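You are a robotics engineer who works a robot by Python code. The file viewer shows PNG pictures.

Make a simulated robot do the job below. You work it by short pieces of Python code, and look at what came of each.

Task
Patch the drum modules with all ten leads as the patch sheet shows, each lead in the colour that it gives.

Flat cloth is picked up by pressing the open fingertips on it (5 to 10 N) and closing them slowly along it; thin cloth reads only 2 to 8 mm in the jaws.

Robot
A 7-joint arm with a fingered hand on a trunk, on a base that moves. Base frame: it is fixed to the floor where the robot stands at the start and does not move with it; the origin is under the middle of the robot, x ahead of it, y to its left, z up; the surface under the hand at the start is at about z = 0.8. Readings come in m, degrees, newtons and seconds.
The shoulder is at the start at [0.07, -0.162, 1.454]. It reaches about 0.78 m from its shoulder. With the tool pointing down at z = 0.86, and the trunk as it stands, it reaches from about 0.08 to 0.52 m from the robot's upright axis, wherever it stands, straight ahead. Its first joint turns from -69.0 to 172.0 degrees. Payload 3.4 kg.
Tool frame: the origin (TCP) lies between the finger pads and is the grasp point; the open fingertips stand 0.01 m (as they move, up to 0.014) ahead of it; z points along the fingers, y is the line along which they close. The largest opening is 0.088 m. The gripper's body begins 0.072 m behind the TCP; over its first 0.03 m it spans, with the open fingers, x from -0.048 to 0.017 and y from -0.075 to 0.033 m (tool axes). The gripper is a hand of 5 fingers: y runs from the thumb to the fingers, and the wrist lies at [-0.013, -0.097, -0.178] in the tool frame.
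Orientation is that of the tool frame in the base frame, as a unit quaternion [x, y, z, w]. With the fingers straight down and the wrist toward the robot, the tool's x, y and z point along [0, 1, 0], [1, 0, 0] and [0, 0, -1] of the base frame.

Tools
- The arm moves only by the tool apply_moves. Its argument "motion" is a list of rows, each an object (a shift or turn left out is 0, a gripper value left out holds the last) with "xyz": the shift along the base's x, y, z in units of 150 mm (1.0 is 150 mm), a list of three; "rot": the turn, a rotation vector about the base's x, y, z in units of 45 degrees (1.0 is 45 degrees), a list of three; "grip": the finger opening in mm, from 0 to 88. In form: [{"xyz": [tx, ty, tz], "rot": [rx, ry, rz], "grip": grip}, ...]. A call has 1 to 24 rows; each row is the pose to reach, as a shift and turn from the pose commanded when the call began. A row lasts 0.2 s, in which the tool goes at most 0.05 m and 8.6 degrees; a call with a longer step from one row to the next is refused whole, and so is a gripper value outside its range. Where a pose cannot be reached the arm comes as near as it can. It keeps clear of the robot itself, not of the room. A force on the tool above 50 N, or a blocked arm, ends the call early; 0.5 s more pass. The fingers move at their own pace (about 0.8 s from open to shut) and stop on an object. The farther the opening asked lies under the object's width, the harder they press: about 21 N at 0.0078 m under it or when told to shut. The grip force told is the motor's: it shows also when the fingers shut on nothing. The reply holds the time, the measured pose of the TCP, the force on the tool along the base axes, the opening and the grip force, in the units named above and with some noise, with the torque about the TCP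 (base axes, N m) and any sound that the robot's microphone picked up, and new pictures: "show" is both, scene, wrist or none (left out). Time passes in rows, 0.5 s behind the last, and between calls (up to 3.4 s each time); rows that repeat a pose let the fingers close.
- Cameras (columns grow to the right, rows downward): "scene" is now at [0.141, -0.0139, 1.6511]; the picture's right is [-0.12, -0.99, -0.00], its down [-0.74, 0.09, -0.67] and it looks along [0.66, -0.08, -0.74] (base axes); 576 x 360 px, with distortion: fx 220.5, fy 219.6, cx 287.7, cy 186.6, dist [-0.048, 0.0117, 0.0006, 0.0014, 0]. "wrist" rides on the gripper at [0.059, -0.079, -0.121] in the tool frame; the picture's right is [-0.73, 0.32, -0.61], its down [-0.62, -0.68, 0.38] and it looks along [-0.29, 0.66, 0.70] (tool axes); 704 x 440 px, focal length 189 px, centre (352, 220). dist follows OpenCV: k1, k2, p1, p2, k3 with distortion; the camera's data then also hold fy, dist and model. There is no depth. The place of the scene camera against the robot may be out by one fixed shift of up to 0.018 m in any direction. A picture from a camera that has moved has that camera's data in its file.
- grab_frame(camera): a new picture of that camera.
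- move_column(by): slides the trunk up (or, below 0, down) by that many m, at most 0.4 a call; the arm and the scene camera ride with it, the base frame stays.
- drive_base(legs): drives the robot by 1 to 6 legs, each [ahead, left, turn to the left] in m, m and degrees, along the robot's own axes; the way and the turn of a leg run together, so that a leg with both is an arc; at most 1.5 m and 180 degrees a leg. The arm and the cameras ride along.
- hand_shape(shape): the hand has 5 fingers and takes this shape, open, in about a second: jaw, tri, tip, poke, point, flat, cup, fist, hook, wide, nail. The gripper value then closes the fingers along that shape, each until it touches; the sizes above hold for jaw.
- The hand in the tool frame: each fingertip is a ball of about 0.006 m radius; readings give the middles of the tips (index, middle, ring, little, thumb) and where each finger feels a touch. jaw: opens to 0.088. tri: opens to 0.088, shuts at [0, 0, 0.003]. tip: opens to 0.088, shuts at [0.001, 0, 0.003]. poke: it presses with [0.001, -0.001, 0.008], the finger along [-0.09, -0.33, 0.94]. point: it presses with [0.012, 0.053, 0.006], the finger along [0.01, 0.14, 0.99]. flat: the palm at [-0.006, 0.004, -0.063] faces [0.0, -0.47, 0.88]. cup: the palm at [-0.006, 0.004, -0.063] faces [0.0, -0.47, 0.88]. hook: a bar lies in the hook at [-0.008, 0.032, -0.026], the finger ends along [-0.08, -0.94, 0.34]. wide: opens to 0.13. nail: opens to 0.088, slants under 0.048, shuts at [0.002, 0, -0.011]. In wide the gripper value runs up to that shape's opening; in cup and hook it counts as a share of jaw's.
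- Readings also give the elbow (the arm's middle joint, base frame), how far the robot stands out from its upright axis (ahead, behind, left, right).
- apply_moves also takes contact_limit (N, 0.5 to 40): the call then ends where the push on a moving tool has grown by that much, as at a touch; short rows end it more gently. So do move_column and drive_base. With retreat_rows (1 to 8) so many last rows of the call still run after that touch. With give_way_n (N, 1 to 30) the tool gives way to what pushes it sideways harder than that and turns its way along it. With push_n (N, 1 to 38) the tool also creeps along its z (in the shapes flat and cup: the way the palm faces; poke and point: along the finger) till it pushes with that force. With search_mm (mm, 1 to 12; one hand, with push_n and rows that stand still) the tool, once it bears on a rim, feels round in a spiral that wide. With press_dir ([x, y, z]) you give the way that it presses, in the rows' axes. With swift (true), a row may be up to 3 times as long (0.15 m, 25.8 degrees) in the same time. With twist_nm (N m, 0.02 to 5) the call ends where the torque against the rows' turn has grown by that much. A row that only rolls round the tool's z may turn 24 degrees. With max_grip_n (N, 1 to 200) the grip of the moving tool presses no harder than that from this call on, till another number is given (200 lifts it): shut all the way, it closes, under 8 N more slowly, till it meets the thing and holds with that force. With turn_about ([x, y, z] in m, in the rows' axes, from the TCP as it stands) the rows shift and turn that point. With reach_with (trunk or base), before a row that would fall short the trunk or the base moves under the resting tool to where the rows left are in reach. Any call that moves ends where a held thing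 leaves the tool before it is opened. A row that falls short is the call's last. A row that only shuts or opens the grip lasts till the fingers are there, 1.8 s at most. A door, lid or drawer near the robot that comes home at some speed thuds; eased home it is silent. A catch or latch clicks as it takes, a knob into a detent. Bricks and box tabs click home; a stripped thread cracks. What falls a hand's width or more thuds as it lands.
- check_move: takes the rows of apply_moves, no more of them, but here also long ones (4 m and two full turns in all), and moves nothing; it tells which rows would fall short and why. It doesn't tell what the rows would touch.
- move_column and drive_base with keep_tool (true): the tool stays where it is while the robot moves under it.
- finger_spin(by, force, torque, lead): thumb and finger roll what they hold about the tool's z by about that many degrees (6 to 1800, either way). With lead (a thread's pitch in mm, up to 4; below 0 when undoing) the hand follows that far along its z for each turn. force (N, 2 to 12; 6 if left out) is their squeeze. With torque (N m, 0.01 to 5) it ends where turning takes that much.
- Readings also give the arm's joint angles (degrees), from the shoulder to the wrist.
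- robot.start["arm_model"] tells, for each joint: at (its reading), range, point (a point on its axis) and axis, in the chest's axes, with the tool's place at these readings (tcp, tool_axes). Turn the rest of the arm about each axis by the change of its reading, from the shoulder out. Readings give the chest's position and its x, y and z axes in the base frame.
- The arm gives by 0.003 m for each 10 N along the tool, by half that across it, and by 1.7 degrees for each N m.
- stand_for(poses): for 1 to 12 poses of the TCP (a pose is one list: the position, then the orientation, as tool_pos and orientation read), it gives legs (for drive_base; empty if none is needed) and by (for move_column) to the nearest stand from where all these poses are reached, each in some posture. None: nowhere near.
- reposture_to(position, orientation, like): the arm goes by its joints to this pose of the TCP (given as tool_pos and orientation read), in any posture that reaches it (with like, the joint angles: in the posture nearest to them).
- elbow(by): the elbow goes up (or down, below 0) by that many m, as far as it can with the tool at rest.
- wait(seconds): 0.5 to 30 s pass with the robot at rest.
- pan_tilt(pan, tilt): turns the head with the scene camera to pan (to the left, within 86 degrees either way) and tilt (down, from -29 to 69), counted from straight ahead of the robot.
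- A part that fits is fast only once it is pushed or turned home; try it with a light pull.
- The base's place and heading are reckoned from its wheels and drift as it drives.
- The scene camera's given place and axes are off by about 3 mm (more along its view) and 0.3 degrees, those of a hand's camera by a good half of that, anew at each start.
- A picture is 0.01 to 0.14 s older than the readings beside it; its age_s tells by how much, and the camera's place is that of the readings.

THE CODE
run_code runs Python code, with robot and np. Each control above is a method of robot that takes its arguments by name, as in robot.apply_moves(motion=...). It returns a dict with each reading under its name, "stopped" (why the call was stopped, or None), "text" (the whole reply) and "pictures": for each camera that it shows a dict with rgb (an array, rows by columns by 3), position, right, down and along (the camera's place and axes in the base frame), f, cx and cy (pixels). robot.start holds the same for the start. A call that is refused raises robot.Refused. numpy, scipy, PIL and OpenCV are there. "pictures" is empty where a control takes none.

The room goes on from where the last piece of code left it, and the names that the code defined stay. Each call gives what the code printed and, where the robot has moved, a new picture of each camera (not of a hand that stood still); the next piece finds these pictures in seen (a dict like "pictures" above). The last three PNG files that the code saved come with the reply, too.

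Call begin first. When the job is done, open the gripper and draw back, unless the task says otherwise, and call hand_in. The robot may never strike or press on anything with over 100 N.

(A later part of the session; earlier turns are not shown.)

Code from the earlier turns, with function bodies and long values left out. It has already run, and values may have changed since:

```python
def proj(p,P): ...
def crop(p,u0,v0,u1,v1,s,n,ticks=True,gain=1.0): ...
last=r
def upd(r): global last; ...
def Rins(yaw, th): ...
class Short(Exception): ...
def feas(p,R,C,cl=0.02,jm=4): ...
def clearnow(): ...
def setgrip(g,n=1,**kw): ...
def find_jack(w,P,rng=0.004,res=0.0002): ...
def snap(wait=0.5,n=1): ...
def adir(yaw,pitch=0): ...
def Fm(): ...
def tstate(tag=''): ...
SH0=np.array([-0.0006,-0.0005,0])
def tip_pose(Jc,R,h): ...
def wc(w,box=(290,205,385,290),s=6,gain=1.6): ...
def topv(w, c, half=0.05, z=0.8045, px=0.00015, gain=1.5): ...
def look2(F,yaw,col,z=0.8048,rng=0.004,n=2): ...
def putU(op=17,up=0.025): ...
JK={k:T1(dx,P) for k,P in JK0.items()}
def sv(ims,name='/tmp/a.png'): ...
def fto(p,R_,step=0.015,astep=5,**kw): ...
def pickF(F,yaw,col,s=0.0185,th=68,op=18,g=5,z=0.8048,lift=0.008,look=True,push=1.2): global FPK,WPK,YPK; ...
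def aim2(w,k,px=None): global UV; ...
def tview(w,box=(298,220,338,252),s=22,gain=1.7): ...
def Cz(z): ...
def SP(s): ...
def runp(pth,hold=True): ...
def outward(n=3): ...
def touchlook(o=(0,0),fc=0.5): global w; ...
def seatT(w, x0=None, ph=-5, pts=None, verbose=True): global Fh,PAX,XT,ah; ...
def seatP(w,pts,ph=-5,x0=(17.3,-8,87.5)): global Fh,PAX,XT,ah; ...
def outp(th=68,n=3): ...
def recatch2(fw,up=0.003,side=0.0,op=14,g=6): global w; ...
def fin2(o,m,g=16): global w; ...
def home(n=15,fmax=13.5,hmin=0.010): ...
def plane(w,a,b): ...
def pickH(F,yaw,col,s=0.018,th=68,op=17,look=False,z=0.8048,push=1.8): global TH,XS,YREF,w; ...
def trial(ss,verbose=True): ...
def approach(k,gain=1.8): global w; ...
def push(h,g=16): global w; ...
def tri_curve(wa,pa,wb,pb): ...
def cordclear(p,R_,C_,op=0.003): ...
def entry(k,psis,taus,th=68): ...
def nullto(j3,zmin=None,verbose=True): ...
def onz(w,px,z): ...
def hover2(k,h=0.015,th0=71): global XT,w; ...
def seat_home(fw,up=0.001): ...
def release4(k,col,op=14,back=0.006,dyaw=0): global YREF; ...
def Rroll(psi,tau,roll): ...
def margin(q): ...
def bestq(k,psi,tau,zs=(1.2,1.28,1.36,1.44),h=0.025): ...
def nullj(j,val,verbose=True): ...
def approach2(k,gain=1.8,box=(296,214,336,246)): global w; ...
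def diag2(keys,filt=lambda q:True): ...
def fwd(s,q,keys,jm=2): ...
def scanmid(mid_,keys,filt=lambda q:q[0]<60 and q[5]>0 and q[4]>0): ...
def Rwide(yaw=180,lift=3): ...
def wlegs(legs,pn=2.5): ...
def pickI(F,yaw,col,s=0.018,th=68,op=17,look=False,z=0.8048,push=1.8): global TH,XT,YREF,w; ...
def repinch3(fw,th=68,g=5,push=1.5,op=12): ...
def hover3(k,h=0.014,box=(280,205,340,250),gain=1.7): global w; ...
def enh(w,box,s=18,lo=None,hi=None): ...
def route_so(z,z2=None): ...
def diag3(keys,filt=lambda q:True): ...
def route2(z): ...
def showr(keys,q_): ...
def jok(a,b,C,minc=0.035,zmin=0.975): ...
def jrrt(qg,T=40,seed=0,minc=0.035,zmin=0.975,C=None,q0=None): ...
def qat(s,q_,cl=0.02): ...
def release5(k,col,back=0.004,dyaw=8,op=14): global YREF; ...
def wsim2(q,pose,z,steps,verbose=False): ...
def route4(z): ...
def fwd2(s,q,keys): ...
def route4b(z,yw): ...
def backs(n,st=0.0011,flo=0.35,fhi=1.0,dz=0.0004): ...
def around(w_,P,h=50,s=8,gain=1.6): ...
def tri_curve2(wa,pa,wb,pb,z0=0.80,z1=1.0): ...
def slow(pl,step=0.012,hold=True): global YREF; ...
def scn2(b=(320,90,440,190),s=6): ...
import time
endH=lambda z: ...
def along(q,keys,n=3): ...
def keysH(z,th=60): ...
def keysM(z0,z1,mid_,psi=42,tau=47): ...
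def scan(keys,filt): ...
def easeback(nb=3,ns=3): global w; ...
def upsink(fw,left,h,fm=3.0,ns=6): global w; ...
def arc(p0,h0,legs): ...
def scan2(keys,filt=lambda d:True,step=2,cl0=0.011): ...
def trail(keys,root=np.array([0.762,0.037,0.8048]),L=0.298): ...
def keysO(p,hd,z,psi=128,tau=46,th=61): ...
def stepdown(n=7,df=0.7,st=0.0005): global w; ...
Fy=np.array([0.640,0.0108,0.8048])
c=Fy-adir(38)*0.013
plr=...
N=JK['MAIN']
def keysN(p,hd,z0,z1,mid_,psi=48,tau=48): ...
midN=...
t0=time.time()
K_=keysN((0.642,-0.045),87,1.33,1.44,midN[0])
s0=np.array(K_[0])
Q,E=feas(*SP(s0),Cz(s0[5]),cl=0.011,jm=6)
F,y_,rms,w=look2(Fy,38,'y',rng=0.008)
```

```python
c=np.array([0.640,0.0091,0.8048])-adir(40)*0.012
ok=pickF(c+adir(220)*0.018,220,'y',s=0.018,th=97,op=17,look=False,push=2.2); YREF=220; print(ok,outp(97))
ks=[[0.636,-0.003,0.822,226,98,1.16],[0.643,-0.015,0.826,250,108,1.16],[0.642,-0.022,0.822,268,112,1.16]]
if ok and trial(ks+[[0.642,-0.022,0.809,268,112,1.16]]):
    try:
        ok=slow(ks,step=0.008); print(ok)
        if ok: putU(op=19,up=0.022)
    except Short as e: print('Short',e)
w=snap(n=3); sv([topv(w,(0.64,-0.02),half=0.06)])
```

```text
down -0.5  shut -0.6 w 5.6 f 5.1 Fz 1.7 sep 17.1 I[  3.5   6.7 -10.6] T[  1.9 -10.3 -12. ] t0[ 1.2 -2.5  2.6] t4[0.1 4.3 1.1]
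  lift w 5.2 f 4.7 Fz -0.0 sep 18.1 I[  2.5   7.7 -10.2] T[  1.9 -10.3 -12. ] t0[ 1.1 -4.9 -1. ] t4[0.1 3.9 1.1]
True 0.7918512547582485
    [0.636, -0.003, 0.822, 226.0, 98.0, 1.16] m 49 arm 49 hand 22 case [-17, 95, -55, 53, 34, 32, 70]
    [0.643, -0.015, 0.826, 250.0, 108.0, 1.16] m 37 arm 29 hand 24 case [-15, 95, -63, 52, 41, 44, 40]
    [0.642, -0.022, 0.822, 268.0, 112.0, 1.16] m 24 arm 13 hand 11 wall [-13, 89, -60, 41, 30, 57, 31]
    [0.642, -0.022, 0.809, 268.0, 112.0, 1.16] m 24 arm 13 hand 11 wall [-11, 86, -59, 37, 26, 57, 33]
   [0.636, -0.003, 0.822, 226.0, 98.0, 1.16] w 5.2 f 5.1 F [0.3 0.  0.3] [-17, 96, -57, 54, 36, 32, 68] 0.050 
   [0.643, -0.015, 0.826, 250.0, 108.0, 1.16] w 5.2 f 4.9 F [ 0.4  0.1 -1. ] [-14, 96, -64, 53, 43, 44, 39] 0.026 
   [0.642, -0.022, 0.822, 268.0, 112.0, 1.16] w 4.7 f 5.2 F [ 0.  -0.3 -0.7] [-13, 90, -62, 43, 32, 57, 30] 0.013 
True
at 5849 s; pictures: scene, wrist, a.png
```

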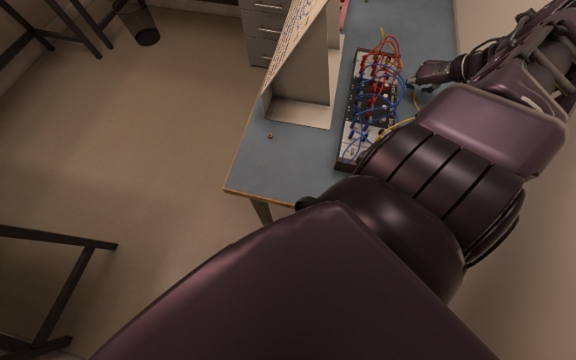

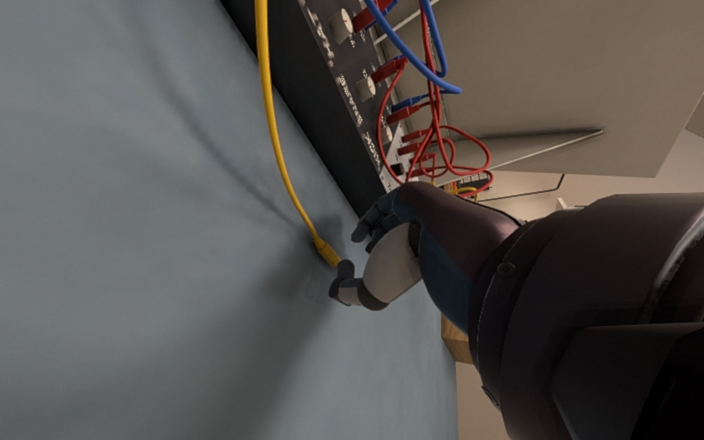

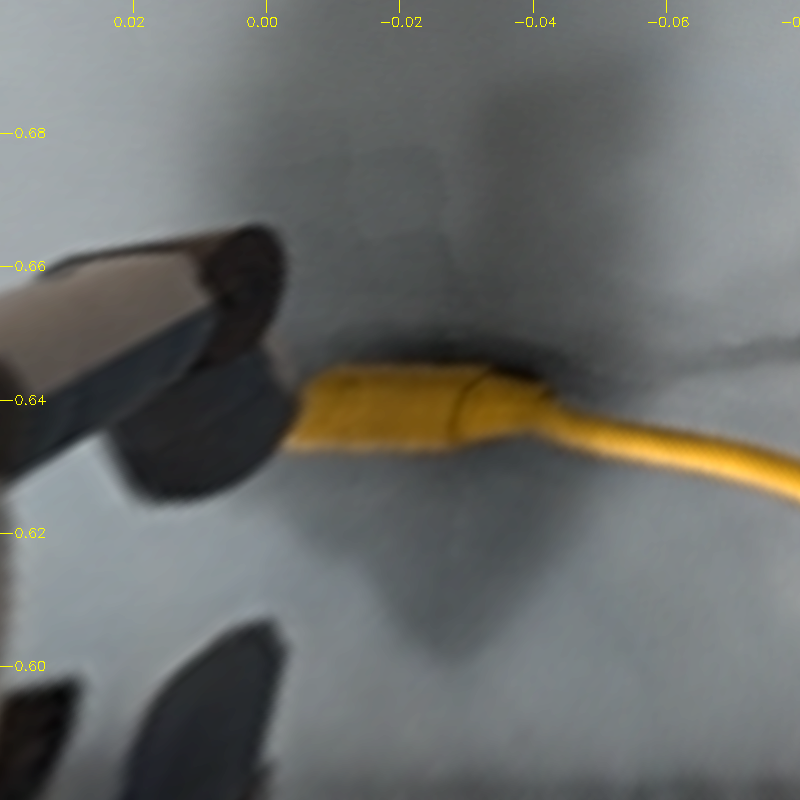

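```python
pl=[[0.635,-0.025,0.87,255,106,1.16],[0.62,-0.02,0.93,222,94,1.16],[0.62,-0.02,0.93,222,94,1.24],[0.605,-0.02,1.01,205,82,1.24],[0.605,-0.02,1.01,205,82,1.34],[0.60,-0.02,1.02,200,80,1.34],[0.60,-0.02,1.02,200,80,1.44]]
if trial(pl):
    runp([np.array(x,float) for x in pl],hold=False)
    pl=[[0.66,-0.04,1.0,160,80,1.44],[0.665,-0.04,0.96,125,74,1.44],[0.665,-0.04,0.96,125,74,1.38],[0.65,-0.035,0.88,100,68,1.38],[0.65,-0.035,0.88,100,68,1.31],[0.641,-0.032,0.835,90,64,1.31],[0.639,-0.0235,0.807,90,64,1.31]]
    print(trial(pl))
```

```text
[0.635, -0.025, 0.87, 255.0, 106.0, 1.16] m 26 arm 17 hand 15 wall [-15, 103, -67, 58, 44, 50, 39]
    [0.62, -0.02, 0.93, 222.0, 94.0, 1.16] m 30 arm 35 hand 32 wall [-18, 117, -69, 72, 56, 39, 67]
    [0.62, -0.02, 0.93, 222.0, 94.0, 1.24] m 33 arm 62 hand 59 wall [-22, 105, -59, 66, 53, 32, 64]
    [0.605, -0.02, 1.01, 205.0, 82.0, 1.24] m 29 arm 63 hand 60 wall [-21, 118, -67, 74, 61, 38, 85]
    [0.605, -0.02, 1.01, 205.0, 82.0, 1.34] m 32 arm 68 hand 65 wall [-27, 101, -52, 64, 54, 30, 82]
    [0.6, -0.02, 1.02, 200.0, 80.0, 1.34] m 40 arm 71 hand 68 wall [-25, 104, -55, 68, 60, 28, 82]
    [0.6, -0.02, 1.02, 200.0, 80.0, 1.44] m 36 arm 74 hand 71 wall [-15, 79, -41, 47, 10, 23, 107]
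   [0.64, -0.02, 0.87, 255.0, 106.0, 1.16] w 19.8 f 0.0 [-15, 104, -68, 60, 46, 50, 37] 0.031
   [0.62, -0.02, 0.93, 222.0, 94.0, 1.16] w 19.8 f 0.0 [-17, 118, -70, 73, 57, 39, 66] 0.061
   [0.62, -0.02, 0.93, 222.0, 94.0, 1.24] w 19.8 f 0.1 [-22, 105, -60, 66, 55, 33, 62] 0.060
   [0.6, -0.02, 1.01, 205.0, 82.0, 1.24] w 19.8 f 0.1 [-20, 119, -68, 75, 62, 37, 84] 0.067
   [0.6, -0.02, 1.01, 205.0, 82.0, 1.34] w 19.8 f 0.1 [-25, 102, -55, 66, 56, 30, 80] 0.068
   [0.6, -0.02, 1.02, 200.0, 80.0, 1.34] w 19.8 f 0.0 [-23, 104, -58, 69, 61, 28, 81] 0.073
   [0.6, -0.02, 1.02, 200.0, 80.0, 1.44] w 19.8 f 0.1 [-14, 80, -43, 48, 15, 23, 104] 0.072
    [0.66, -0.04, 1.0, 160.0, 80.0, 1.44] m 18 arm 40 hand 69 wall [-48, 68, 7, 64, 38, -17, 91]
    [0.665, -0.04, 0.96, 125.0, 74.0, 1.44] m 21 arm 40 hand 72 wall [-26, 53, 12, 59, 19, -43, 110]
    [0.665, -0.04, 0.96, 125.0, 74.0, 1.38] m 25 arm 37 hand 77 wall [-41, 57, 23, 74, 25, -51, 113]
    [0.65, -0.035, 0.88, 100.0, 68.0, 1.38] m 25 arm 44 hand 53 case [-9, 47, 8, 49, 7, -56, 131]
    [0.65, -0.035, 0.88, 100.0, 68.0, 1.31] m 12 arm 77 hand 53 case [-23, 52, 18, 70, 14, -69, 131]
    [0.641, -0.032, 0.835, 90.0, 64.0, 1.31] m 12 arm 85 hand 24 case [-8, 47, 9, 55, 6, -67, 140]
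    [0.639, -0.024, 0.807, 90.0, 64.0, 1.31] m 17 arm 93 hand 10 table [2, 45, 4, 39, 2, -58, 140]
True
at 5862 s; pictures: scene, wrist
```

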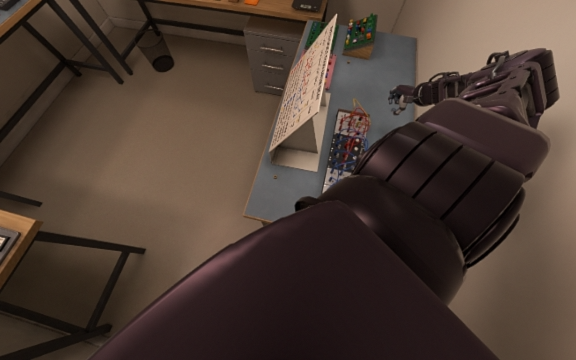

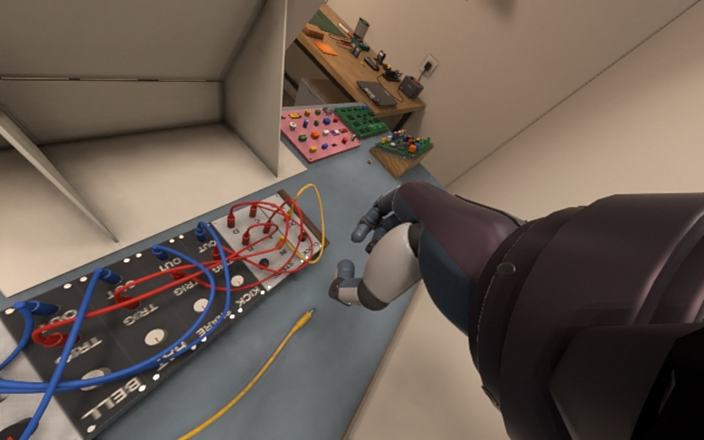

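```python
runp([np.array(x,float) for x in pl[:5]],hold=False); nullto(50)
t=[0.641,-0.032,0.835,90,64,1.31]
if trial([t]): slow([t],hold=False,step=0.01)
F,y_,rms,w=look2(np.array([0.639,-0.006,0.8048]),90,'y',rng=0.008); sv([IML,topv(w,(0.64,-0.02),half=0.05)])
```

```text
[0.66, -0.04, 1.0, 160.0, 80.0, 1.44] w 19.8 f 0.1 [-49, 69, 6, 64, 36, -16, 95] 0.041
   [0.66, -0.04, 0.96, 125.0, 74.0, 1.44] w 19.8 f 0.2 [-26, 54, 9, 59, 19, -42, 114] 0.071
   [0.66, -0.04, 0.96, 125.0, 74.0, 1.38] w 19.8 f 0.0 [-43, 59, 21, 74, 25, -50, 117] 0.035
   [0.65, -0.04, 0.88, 100.0, 68.0, 1.38] w 19.8 f 0.0 [-8, 47, 7, 48, 7, -55, 132] 0.093
   [0.65, -0.04, 0.88, 100.0, 68.0, 1.31] w 19.8 f 0.1 [-24, 54, 16, 70, 16, -69, 133] 0.077
  null 2 [-3.4, 29.5, 50.3, 69.8, -15.6, -68.2, 96.1] 0.091
    [0.641, -0.032, 0.835, 90.0, 64.0, 1.31] m 14 arm 94 hand 24 case [5, 29, 49, 54, -28, -61, 113]
   [0.641, -0.032, 0.835, 90.0, 64.0, 1.31] w 19.8 f 0.0 F [ 0.1 -0.9 -0.1] [4, 28, 48, 56, -28, -62, 113] 0.107 
  plug [ 0.6402 -0.0065  0.8048] yaw 87.9 rms 0.11 | edge [ 0.6 -0.1] -2.1
at 5876 s; pictures: scene, wrist, a.png
```

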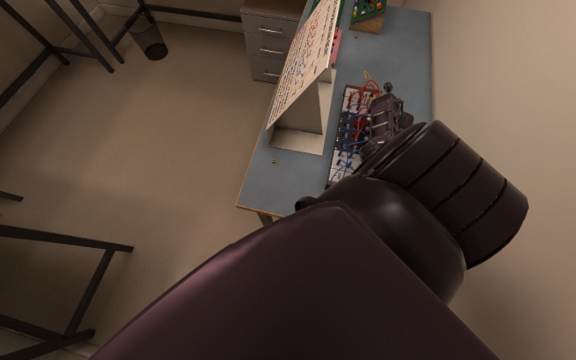

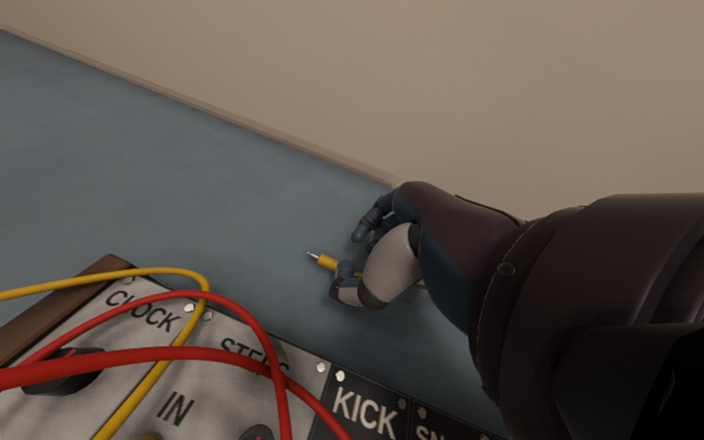

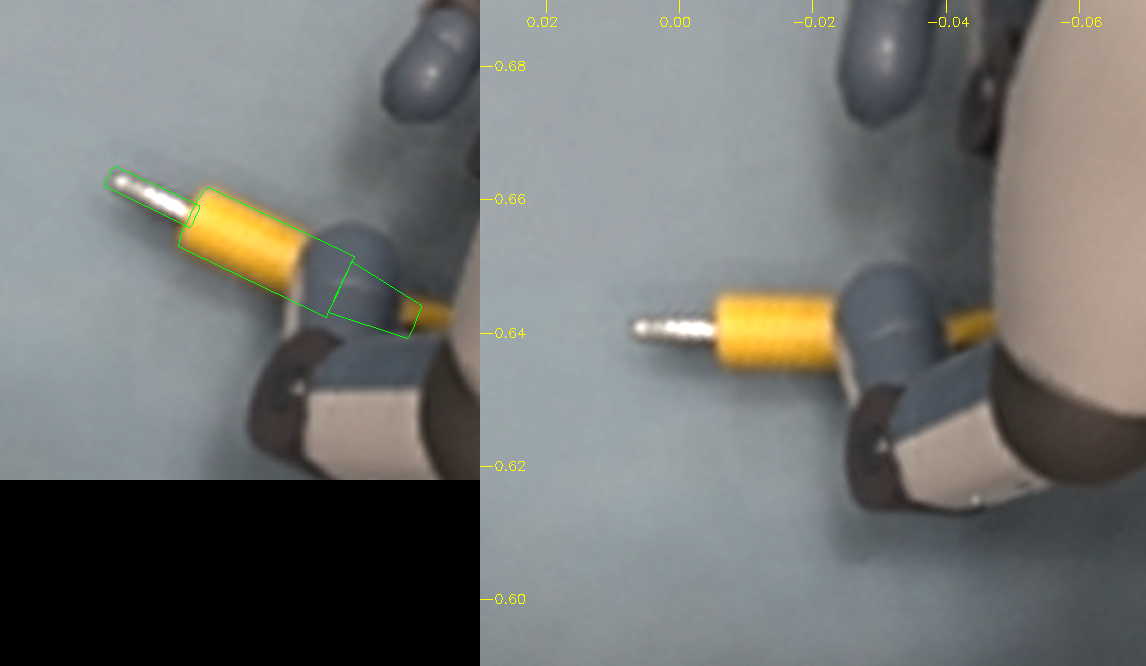

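```python
ok=pickI(np.array([0.6404,-0.0062,0.8048]),88.5,'y',th=64,s=0.0175,push=2.4); print(ok,last['joint angles'])
K_=keysN((0.641,-0.024),88,1.31,1.44,midN[0]); K_[1][0]=K_[2][0]=0.66; pl=K_[1:8]; print(trial(pl))
```

```text
down -0.9  shut -1.4 w 5.9 f 3.1 Fz 1.6 sep 17.8 I[  3.1   6.4 -11. ] T[  1.9 -11.3 -12. ] t0[-1.  -2.9  2.6] t4[1.1 4.2 2.2]
  lift w 5.3 f 3.0 Fz -0.4 sep 18.8 I[  3.1   6.4 -11. ] T[  1.7 -12.3 -12.3] t0[-1.2 -3.3  1.2] t4[0.5 6.2 0.9]
  outward 2.3
  seat s 19.0 z -12.8 theta 58.9 ym -2.9 tip [30.6 -5.8  4.2] n 39 rms 0.77
True [9.3, 30.9, 46.2, 43.5, -31.4, -57.3, 119.0]
    [0.66, -0.049, 0.87, 103.0, 68.0, 1.31] m 16 arm 81 hand 18 case [-7, 28, 52, 72, -14, -65, 93]
    [0.66, -0.049, 0.87, 103.0, 68.0, 1.44] m -50 arm -1000 hand 56 case [6, 34, 46, 28, -29, -36, 111]
    [0.64, -0.13, 0.92, 140.0, 76.0, 1.44] m -7 arm 74 hand 58 case [-28, 24, 40, 75, 6, -40, 73]
    [0.59, -0.22, 0.955, 180.0, 92.0, 1.44] m 16 arm 17 hand 85 case [-50, 28, 28, 102, 8, -41, 56]
    [0.53, -0.285, 0.955, 212.0, 112.0, 1.44] m 15 arm 17 hand 68 MO [-51, 24, 14, 114, -17, -45, 40]
    [0.497, -0.3, 0.941, 228.0, 128.0, 1.44] m 16 arm 27 hand 61 M2 [-46, 18, 5, 111, -41, -43, 34]
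    [0.497, -0.3, 0.901, 228.0, 138.0, 1.44] m 21 arm 8 hand 29 M4 [-39, 10, 5, 96, -64, -40, 41]
False
at 5884 s; pictures: scene, wrist, a.png
```

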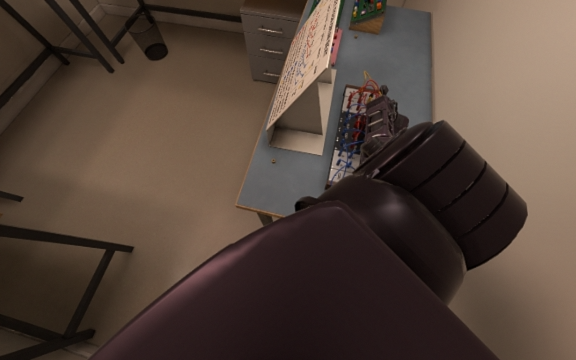

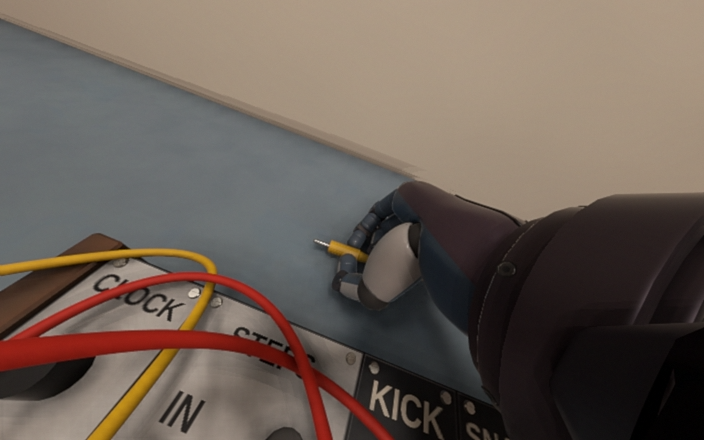

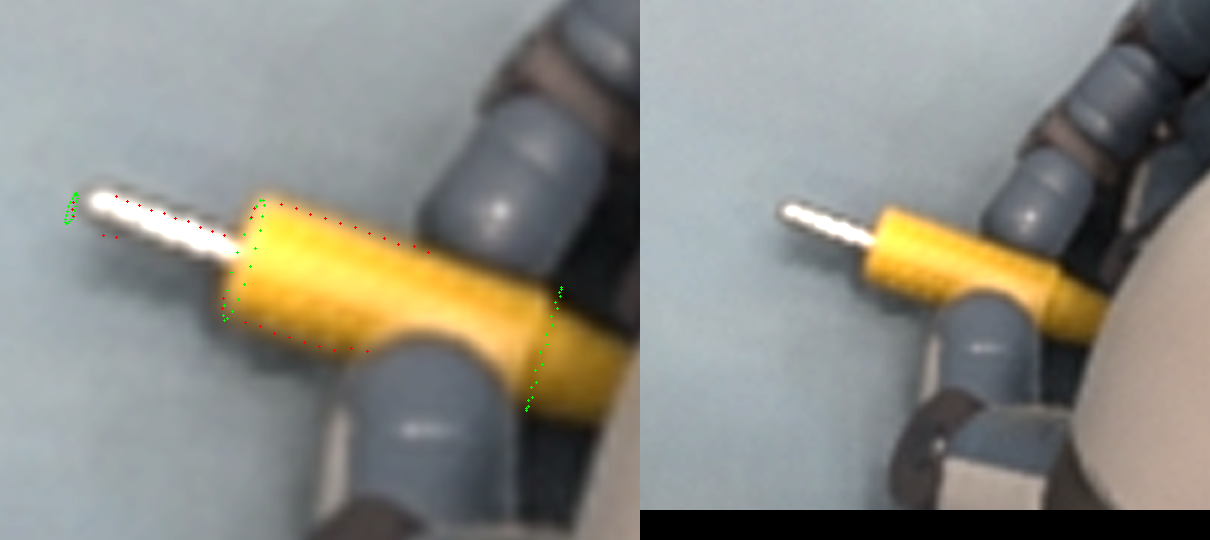

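```python
repinch3(0.0,64,push=2.6,op=12); w=snap(n=2); XT=(18,-10,63); im=seatT(w); sv([im])
pl=[[0.655,-0.045,0.86,100,68,1.31],[0.655,-0.08,0.895,118,72,1.31],[0.655,-0.08,0.895,118,72,1.44],[0.64,-0.13,0.925,140,76,1.44],[0.59,-0.22,0.96,180,92,1.44],[0.53,-0.285,0.96,212,112,1.44],[N[0]+0.003,N[1]+0.003,0.941,228,128,1.44],[N[0]+0.004,N[1]+0.004,0.901,228,136,1.44]]
print(trial(pl))
```

```text
z 0.8070
  shut w 7.0 f 5.3 Fz 3.1 sep 18.0 I[  3.4   8.2 -11.5] T[  2.3  -9.8 -11.5] t0[-2.6 -0.8  2.4] t4[-1.9  4.3  1.8]
  lift w 6.7 f 3.0 Fz 0.2 sep 18.0 I[  3.4   8.2 -11.5] T[  2.3  -9.8 -11.5] t0[-1.7 -3.9  1.3] t4[0.  4.7 0.3]
  outward 2.4
  seat s 19.1 z -11.2 theta 62.9 ym -0.8 tip [31.8 -3.7  3.8] n 41 rms 0.89
    [0.655, -0.045, 0.86, 100.0, 68.0, 1.31] m 16 arm 88 hand 19 case [-3, 28, 51, 67, -17, -65, 97]
    [0.655, -0.08, 0.895, 118.0, 72.0, 1.31] m 13 arm 83 hand 52 case [-17, 25, 54, 87, -1, -68, 78]
    [0.655, -0.08, 0.895, 118.0, 72.0, 1.44] m 17 arm 82 hand 69 case [-7, 26, 49, 51, -13, -39, 87]
    [0.64, -0.13, 0.925, 140.0, 76.0, 1.44] m 39 arm 68 hand 72 case [-26, 23, 43, 76, 7, -42, 69]
    [0.59, -0.22, 0.96, 180.0, 92.0, 1.44] m 17 arm 22 hand 89 case [-49, 25, 30, 103, 10, -42, 51]
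    [0.53, -0.285, 0.96, 212.0, 112.0, 1.44] m 15 arm 21 hand 73 MO [-51, 21, 16, 115, -14, -45, 35]
    [0.5, -0.297, 0.941, 228.0, 128.0, 1.44] m 17 arm 30 hand 60 M2 [-46, 15, 9, 110, -39, -40, 29]
    [0.501, -0.296, 0.901, 228.0, 136.0, 1.44] m 22 arm -2 hand 26 M2 [-39, 7, 10, 97, -60, -34, 36]
False
at 5894 s; pictures: scene, wrist, a.png
```

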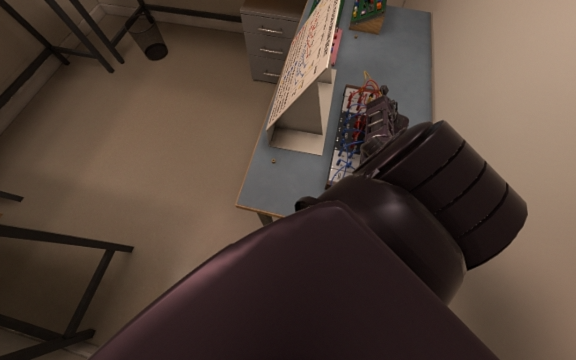

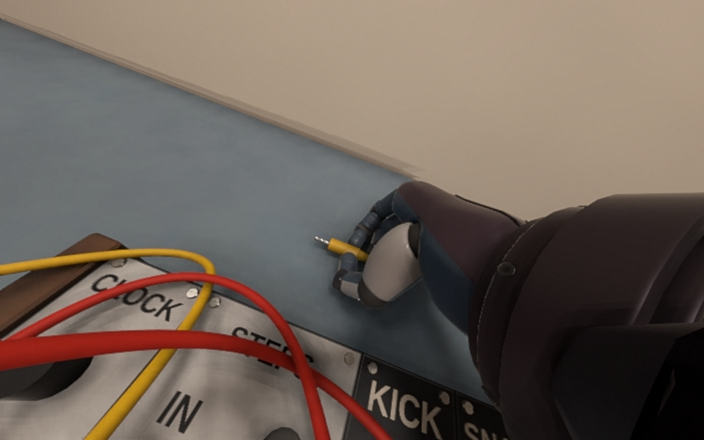

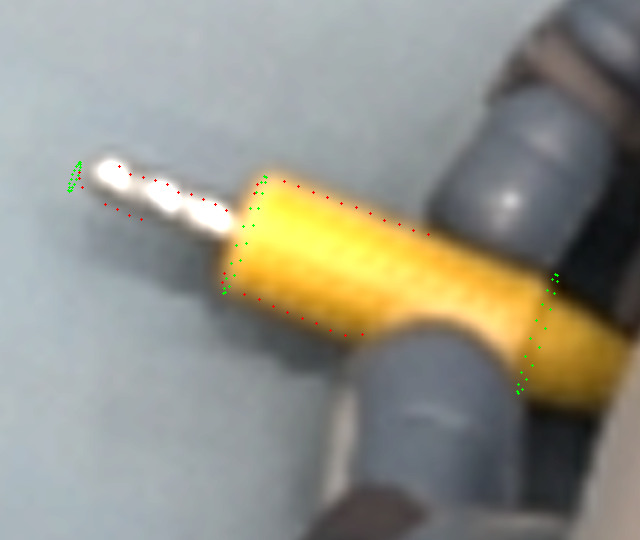

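```python
ims=[]; ok=slow(pl[:2],step=0.014)
if ok: ok=runp([np.array(pl[2],float)]); ims=[]
for t in pl[3:6]:
    if not ok: break
    ok=slow([t],step=0.014); w=snap(n=1,wait=0); ims.append(wc(w))
print(ok,outp(63)); sv(ims[-3:])
```

```text
[0.655, -0.045, 0.86, 100.0, 68.0, 1.31] w 6.7 f 3.0 F [0.4 0.4 0.1] [-4, 27, 51, 70, -17, -66, 97] 0.089 
   [0.655, -0.08, 0.895, 118.0, 72.0, 1.31] w 6.7 f 3.1 F [ 0.  -0.1  0. ] [-18, 25, 54, 88, -1, -69, 78] 0.083 
   [0.66, -0.08, 0.9, 118.0, 72.0, 1.44] w 6.7 f 3.2 [-7, 26, 47, 51, -13, -40, 88] 0.083
   [0.64, -0.13, 0.925, 140.0, 76.0, 1.44] w 5.3 f 3.0 F [-0.5  0.   0.4] [-28, 23, 42, 77, 7, -42, 70] 0.093 
   elbow by -0.042 -> [0.6626, -0.5507, 1.1926]
   [0.59, -0.22, 0.96, 180.0, 92.0, 1.44] w 5.3 f 3.4 F [-0.4  0.4  0.4] [-41, 14, 40, 104, 16, -45, 30] 0.063 
   [0.53, -0.285, 0.96, 212.0, 112.0, 1.44] w 5.4 f 2.9 F [ 0.   0.6 -0.4] [-46, 9, 25, 116, -7, -42, 15] 0.060 
True 4.394358253356518
at 5918 s; pictures: scene, wrist, a.png
```

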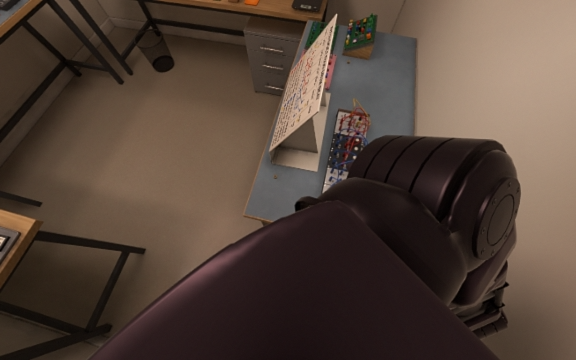

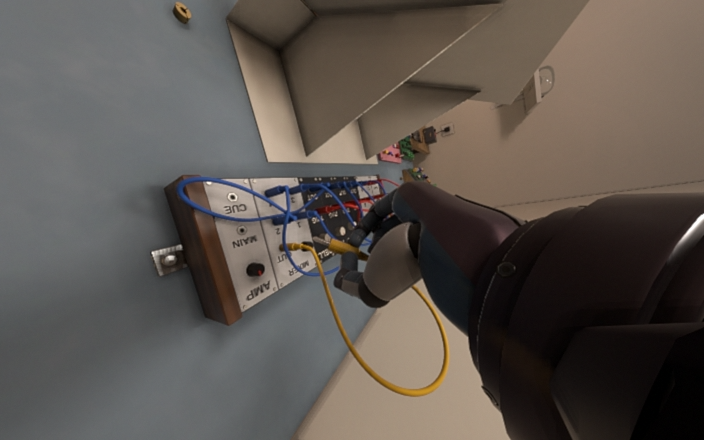

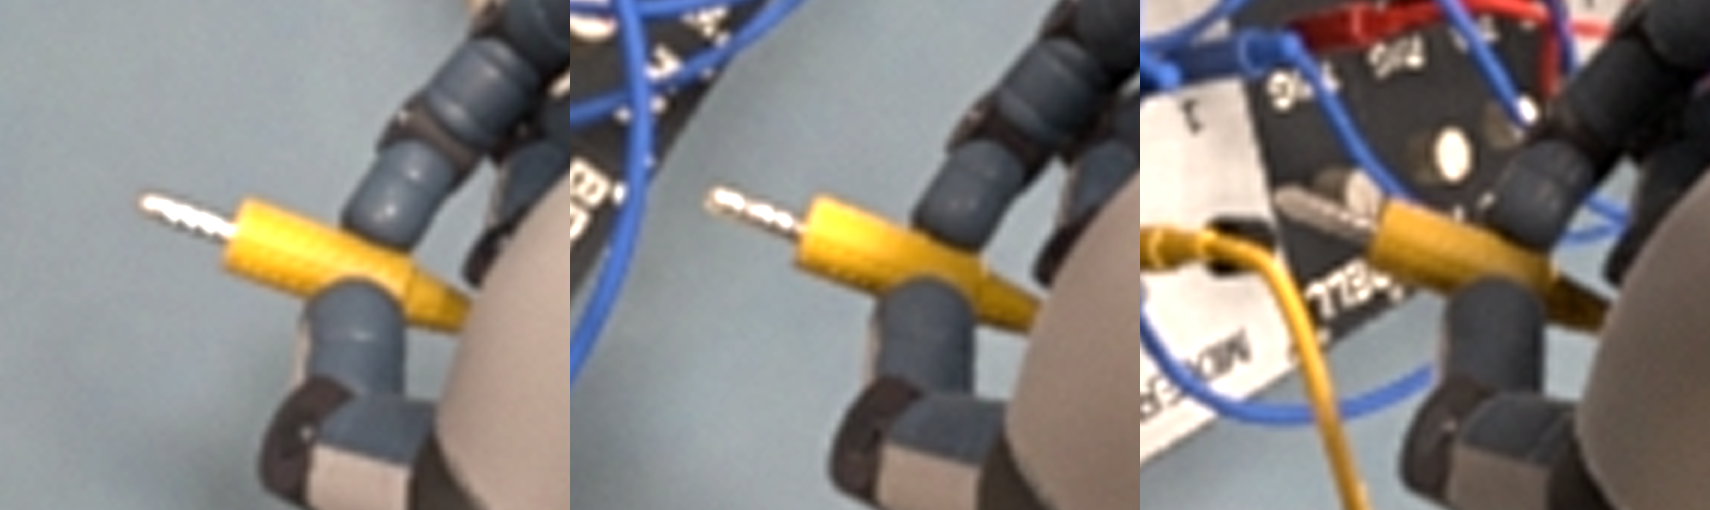

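```python
k_='MAIN'; w=snap(n=2); im=seatT(w)
upd(robot.elbow(by=0.03)); print(last['joint angles'],clearnow()); tstate()
PSI_=48; TAU=int(np.clip(round(XT[2]-16),44,58)); R=Rins(PSI_,TAU); print('TAU',TAU)
pl=[[N[0]+0.003,N[1]+0.003,0.935,228,90+TAU-8,1.44],[N[0]+0.005,N[1]+0.005,0.901,228,90+TAU,1.44]]
ok=trial(pl+[[N[0],N[1],N[2]+0.016,228,90+TAU,1.44]]); print(ok)
if ok:
    ok=slow(pl,step=0.009); w=snap(n=3); im=seatT(w); tstate(); print(outward(2))
sv([im,crop(w,260,190,380,290,8,None,gain=1.6,ticks=True)])
```

```text
seat s 19.6 z -10.2 theta 63.5 ym -0.6 tip [32.4 -3.5  4.7] n 48 rms 0.75
[-50.3, 20.3, 16.4, 115.5, -15.0, -44.8, 34.5] 0.028300000000000047
 w 5.4 f 2.8 Fz 0.1 sep 17.0 I[ 3.3  7.8 -9.9] T[  1.4  -8.9 -12.4] t0[-0.8 -3.1  1.4] t4[0.8 5.  2.6]
TAU 48
    [0.5, -0.297, 0.935, 228.0, 130.0, 1.44] m 18 arm 22 hand 54 M2 [-45, 13, 9, 108, -43, -39, 29]
    [0.502, -0.295, 0.901, 228.0, 138.0, 1.44] m 23 arm -7 hand 25 M2 [-38, 6, 10, 96, -64, -34, 37]
    [0.497, -0.3, 0.862, 228.0, 138.0, 1.44] m 27 arm -13 hand 7 case [-33, 4, 10, 84, -77, -32, 49]
False
at 5919 s; pictures: scene, wrist, a.png
```

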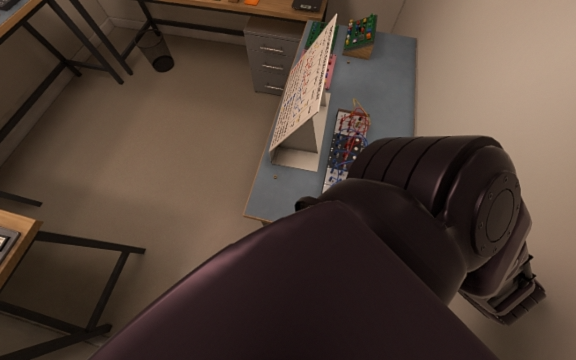

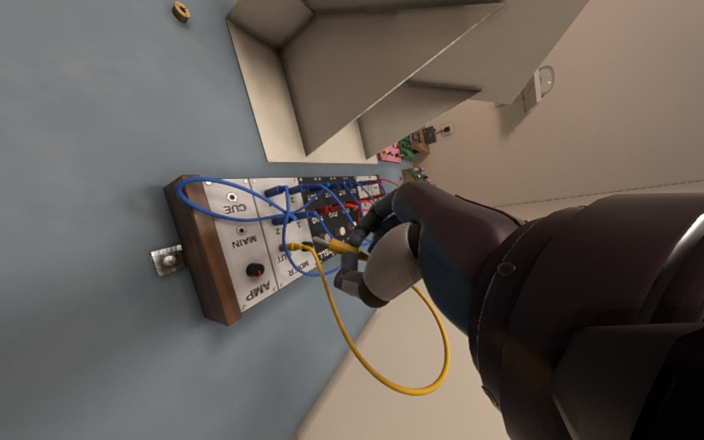

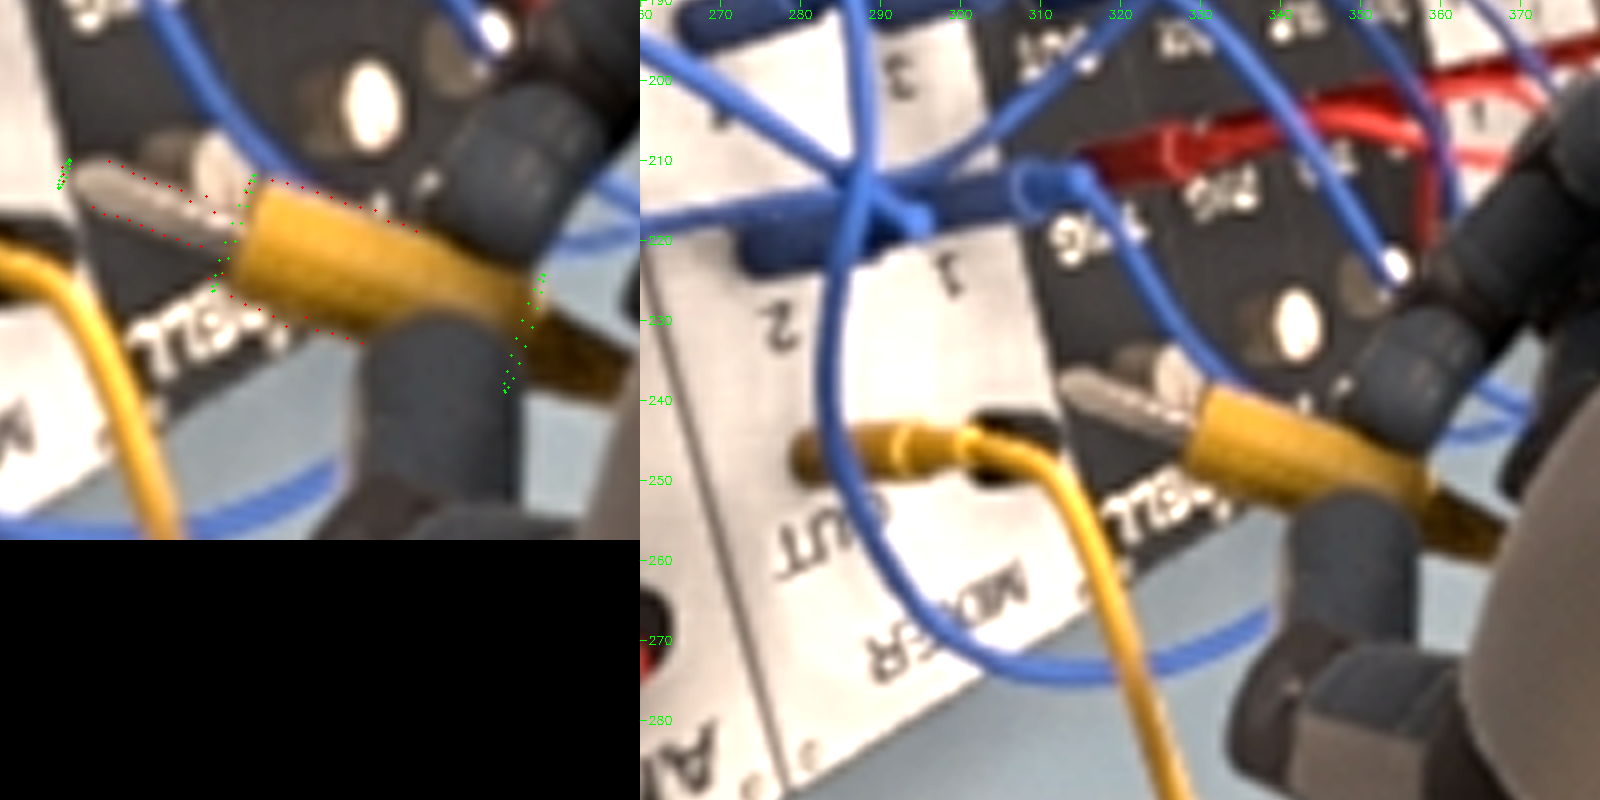

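```python
ok=slow(pl[:1],step=0.009); upd(robot.elbow(by=0.04)); print(last['joint angles'],clearnow()); tstate()
ok=ok and trial(pl[1:]+[[N[0],N[1],N[2]+0.016,228,90+TAU,1.44]]); print(ok)
if ok: ok=slow(pl[1:],step=0.009)
w=snap(n=3); im=seatT(w); tstate(); print(outward(2))
sv([im,crop(w,260,190,380,290,8,None,gain=1.6,ticks=True)])
```

```text
[0.5, -0.297, 0.935, 228.0, 130.0, 1.44] w 5.4 f 2.9 F [-0.7 -0.3  0.3] [-45, 13, 8, 109, -44, -39, 29] 0.059 
[-42.1, 41.3, -19.0, 108.7, -44.0, -62.8, 60.0] 0.03560000000000002
 w 5.0 f 3.0 Fz 0.3 sep 16.7 I[ 3.3  7.8 -9.9] T[  3.4  -8.8 -12.1] t0[ 0.4 -3.5  0.9] t4[-0.9  3.7  1.6]
    [0.502, -0.295, 0.901, 228.0, 138.0, 1.44] m 18 arm 37 hand 25 M2 [-35, 34, -22, 96, -53, -63, 60]
    [0.497, -0.3, 0.862, 228.0, 138.0, 1.44] m 19 arm 64 hand 7 case [-30, 30, -25, 84, -58, -59, 65]
True
   [0.502, -0.295, 0.901, 228.0, 138.0, 1.44] w 4.3 f 3.0 F [-0.4  0.1 -0.6] [-35, 34, -22, 96, -54, -64, 61] 0.059 
  seat s 19.6 z -12.6 theta 59.4 ym -1.1 tip [31.3 -4.   4.5] n 31 rms 0.98
 w 4.3 f 2.3 Fz -0.3 sep 17.9 I[ 3.3  7.8 -9.9] T[  3.7 -10.  -12. ] t0[-0.2 -3.4  1.5] t4[-0.7  4.8  3. ]
0.004083490065274918
at 5926 s; pictures: scene, wrist, a.png
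```

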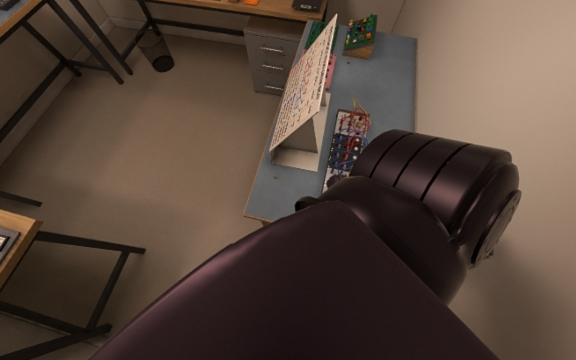

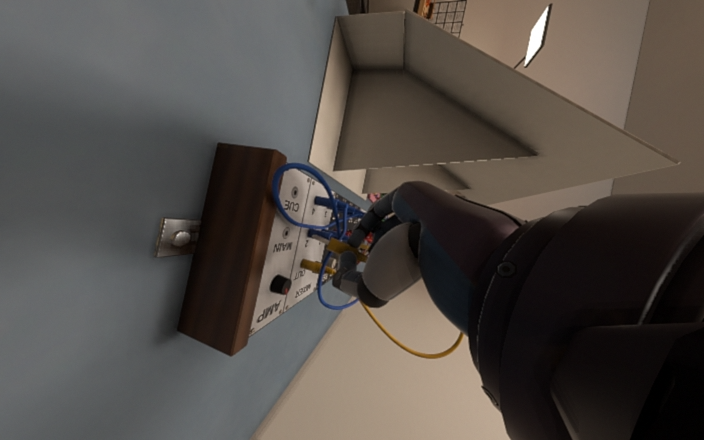

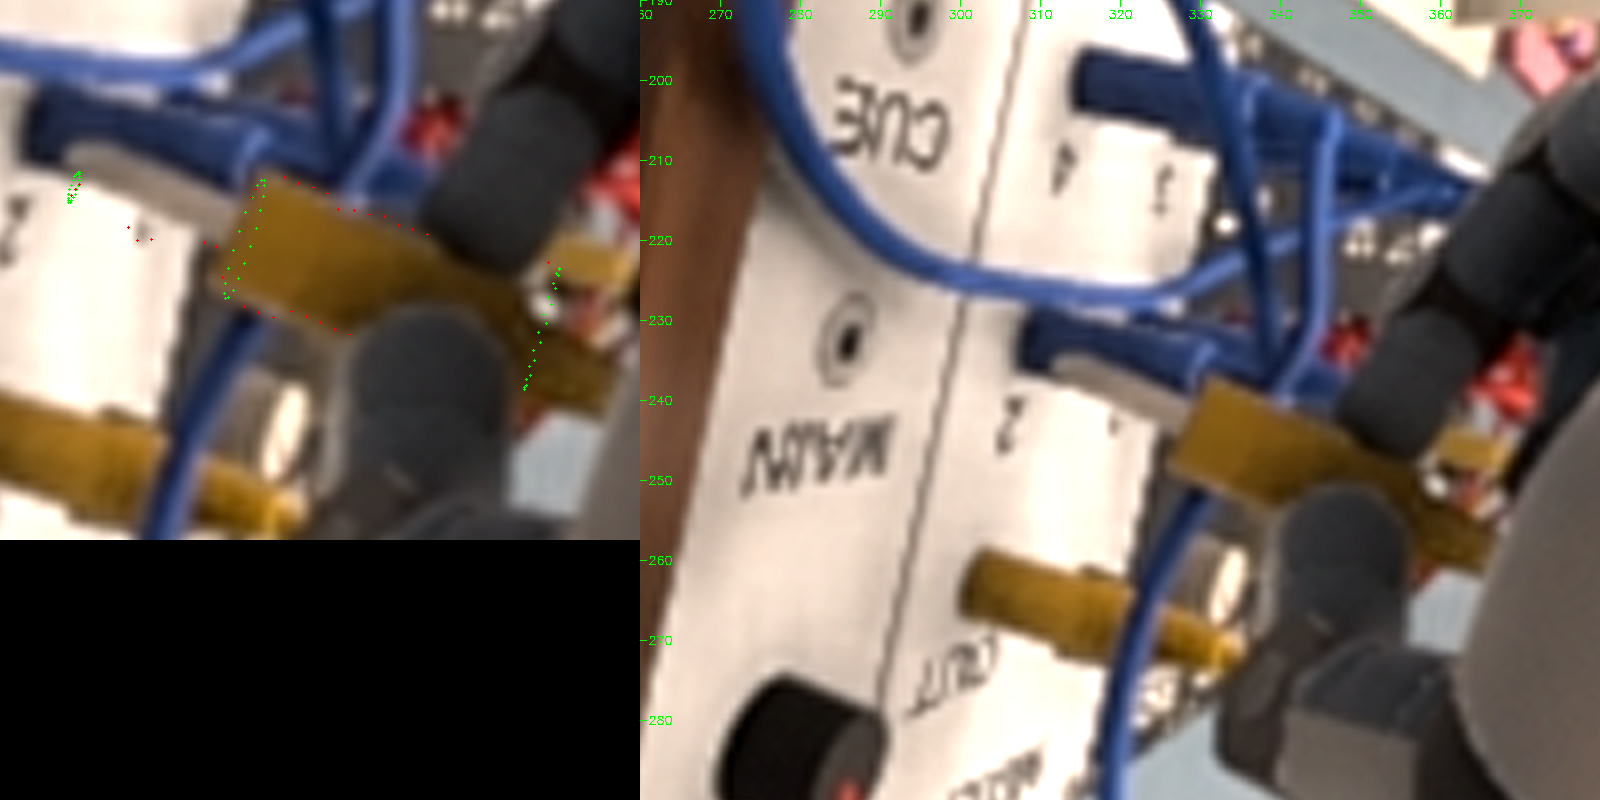

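```python
im=seatP(w,((311.8,235.2),(328.4,243.0)),x0=(19,-9,70)); TAU=int(np.clip(round(XT[2]-17),46,56)); R=Rins(PSI_,TAU); print(TAU)
t=tip_pose(JK[k_]+SH0,R,0.007); t=t if isinstance(t,tuple) else (t,R)
r=fto(*t,step=0.005,astep=2,contact_limit=3,hold=2); print(r['stopped']); w=snap(n=3); tstate(); print(outward(1),last['joint angles'],Fm(),clearnow())
f=find_jack(w,JK[k_]+SH0); print(f[:2]); aim2(w,k_,f[0] if f[1]>0.55 else proj(w,JK[k_]+SH0)[0]); sv([im,tview(w,box=(292,218,340,254),s=18,gain=1.6)])
```

```text
seat [18.8 -7.4 74.9] res [ 0.1  0.1 -0.1 -0.1] ym -1.1
56
None
 w 4.3 f 2.9 Fz 0.2 sep 17.9 I[ 3.3  7.8 -9.9] T[  3.7 -10.  -12. ] t0[-0.3 -4.1  0.9] t4[-0.2  4.9  2.8]
0.0034317397093220894 [-30.3, 29.2, -24.8, 86.1, -60.9, -67.1, 59.9] [-0.03  0.26  0.22] 0.0823000000000001
(array([304.7886, 231.8868]), 0.8073078150152383)
  J shift [-0.3 -1.5 -0.7] tip [ 2.1 -0.6  5.3] axis [-0.31  0.1  -0.94]
at 5928 s; pictures: scene, wrist, a.png
```

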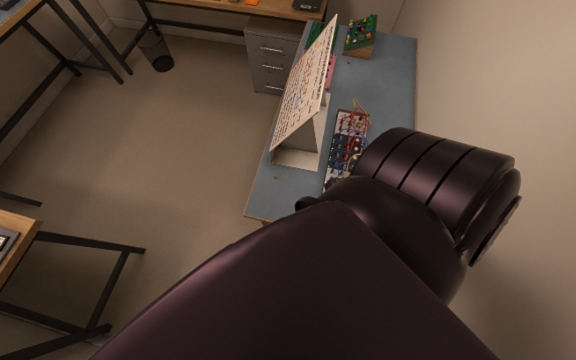

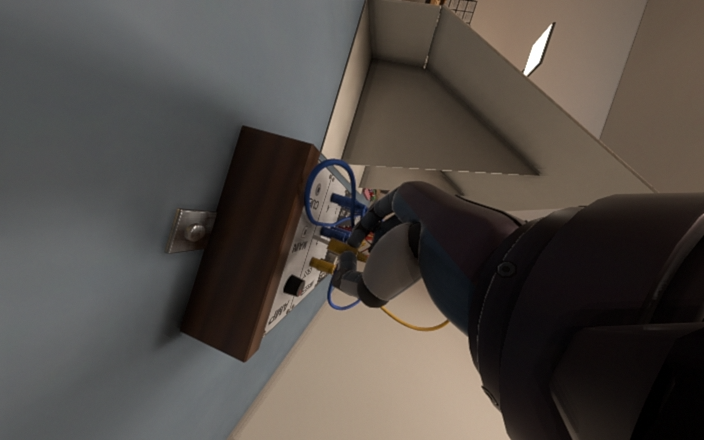

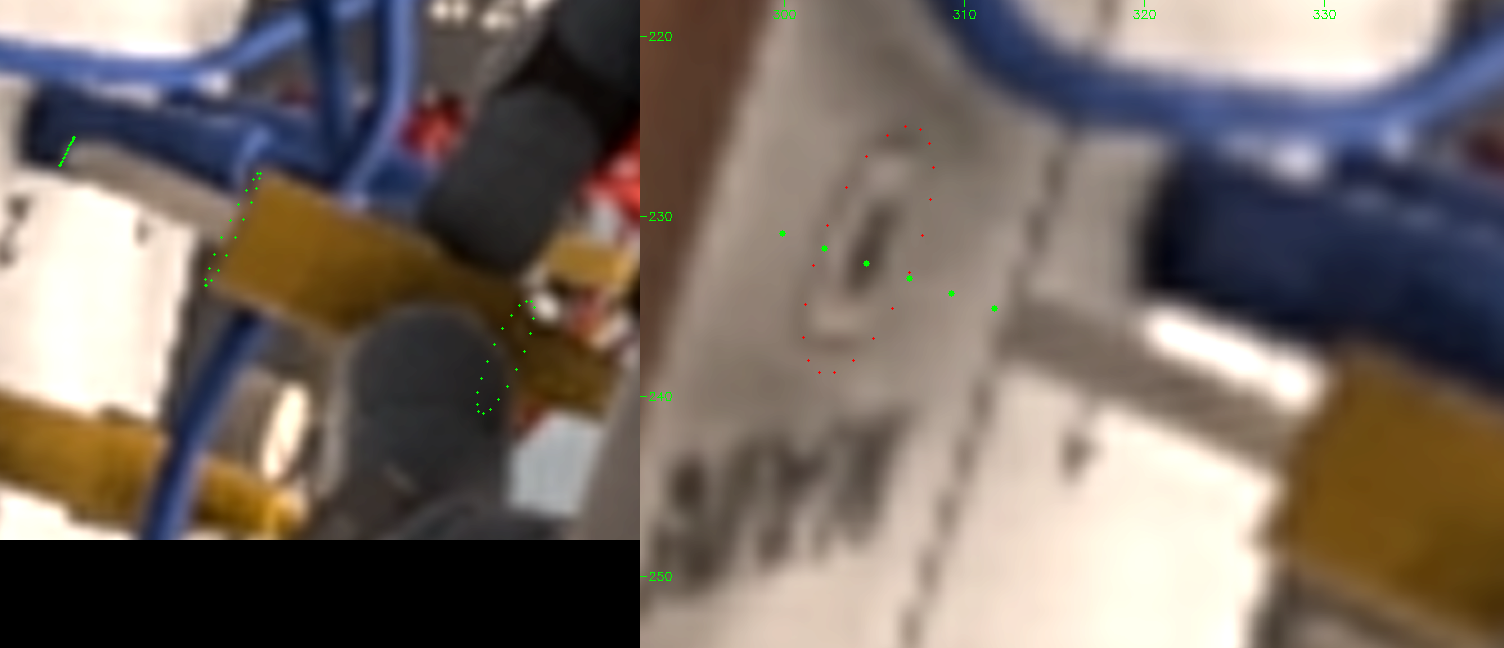

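```python
z,_=touchlook((-2,0.4),fc=0.5); tstate(); print(outward(2)); sv([enh(w,(298,220,338,250),22,30,170)])
```

```text
(-2, 0.4) z -2.3 F [0.4 0.  0.6] w 4.3 read [-3.5  1.1 -2. ]
 w 4.3 f 2.8 Fz 0.6 sep 17.9 I[ 3.3  7.8 -9.9] T[  3.7 -10.  -12. ] t0[-1.2 -3.5  2. ] t4[-1.3  5.6  2.9]
0.0045249915293278644
at 5939 s; pictures: scene, wrist, a.png
```

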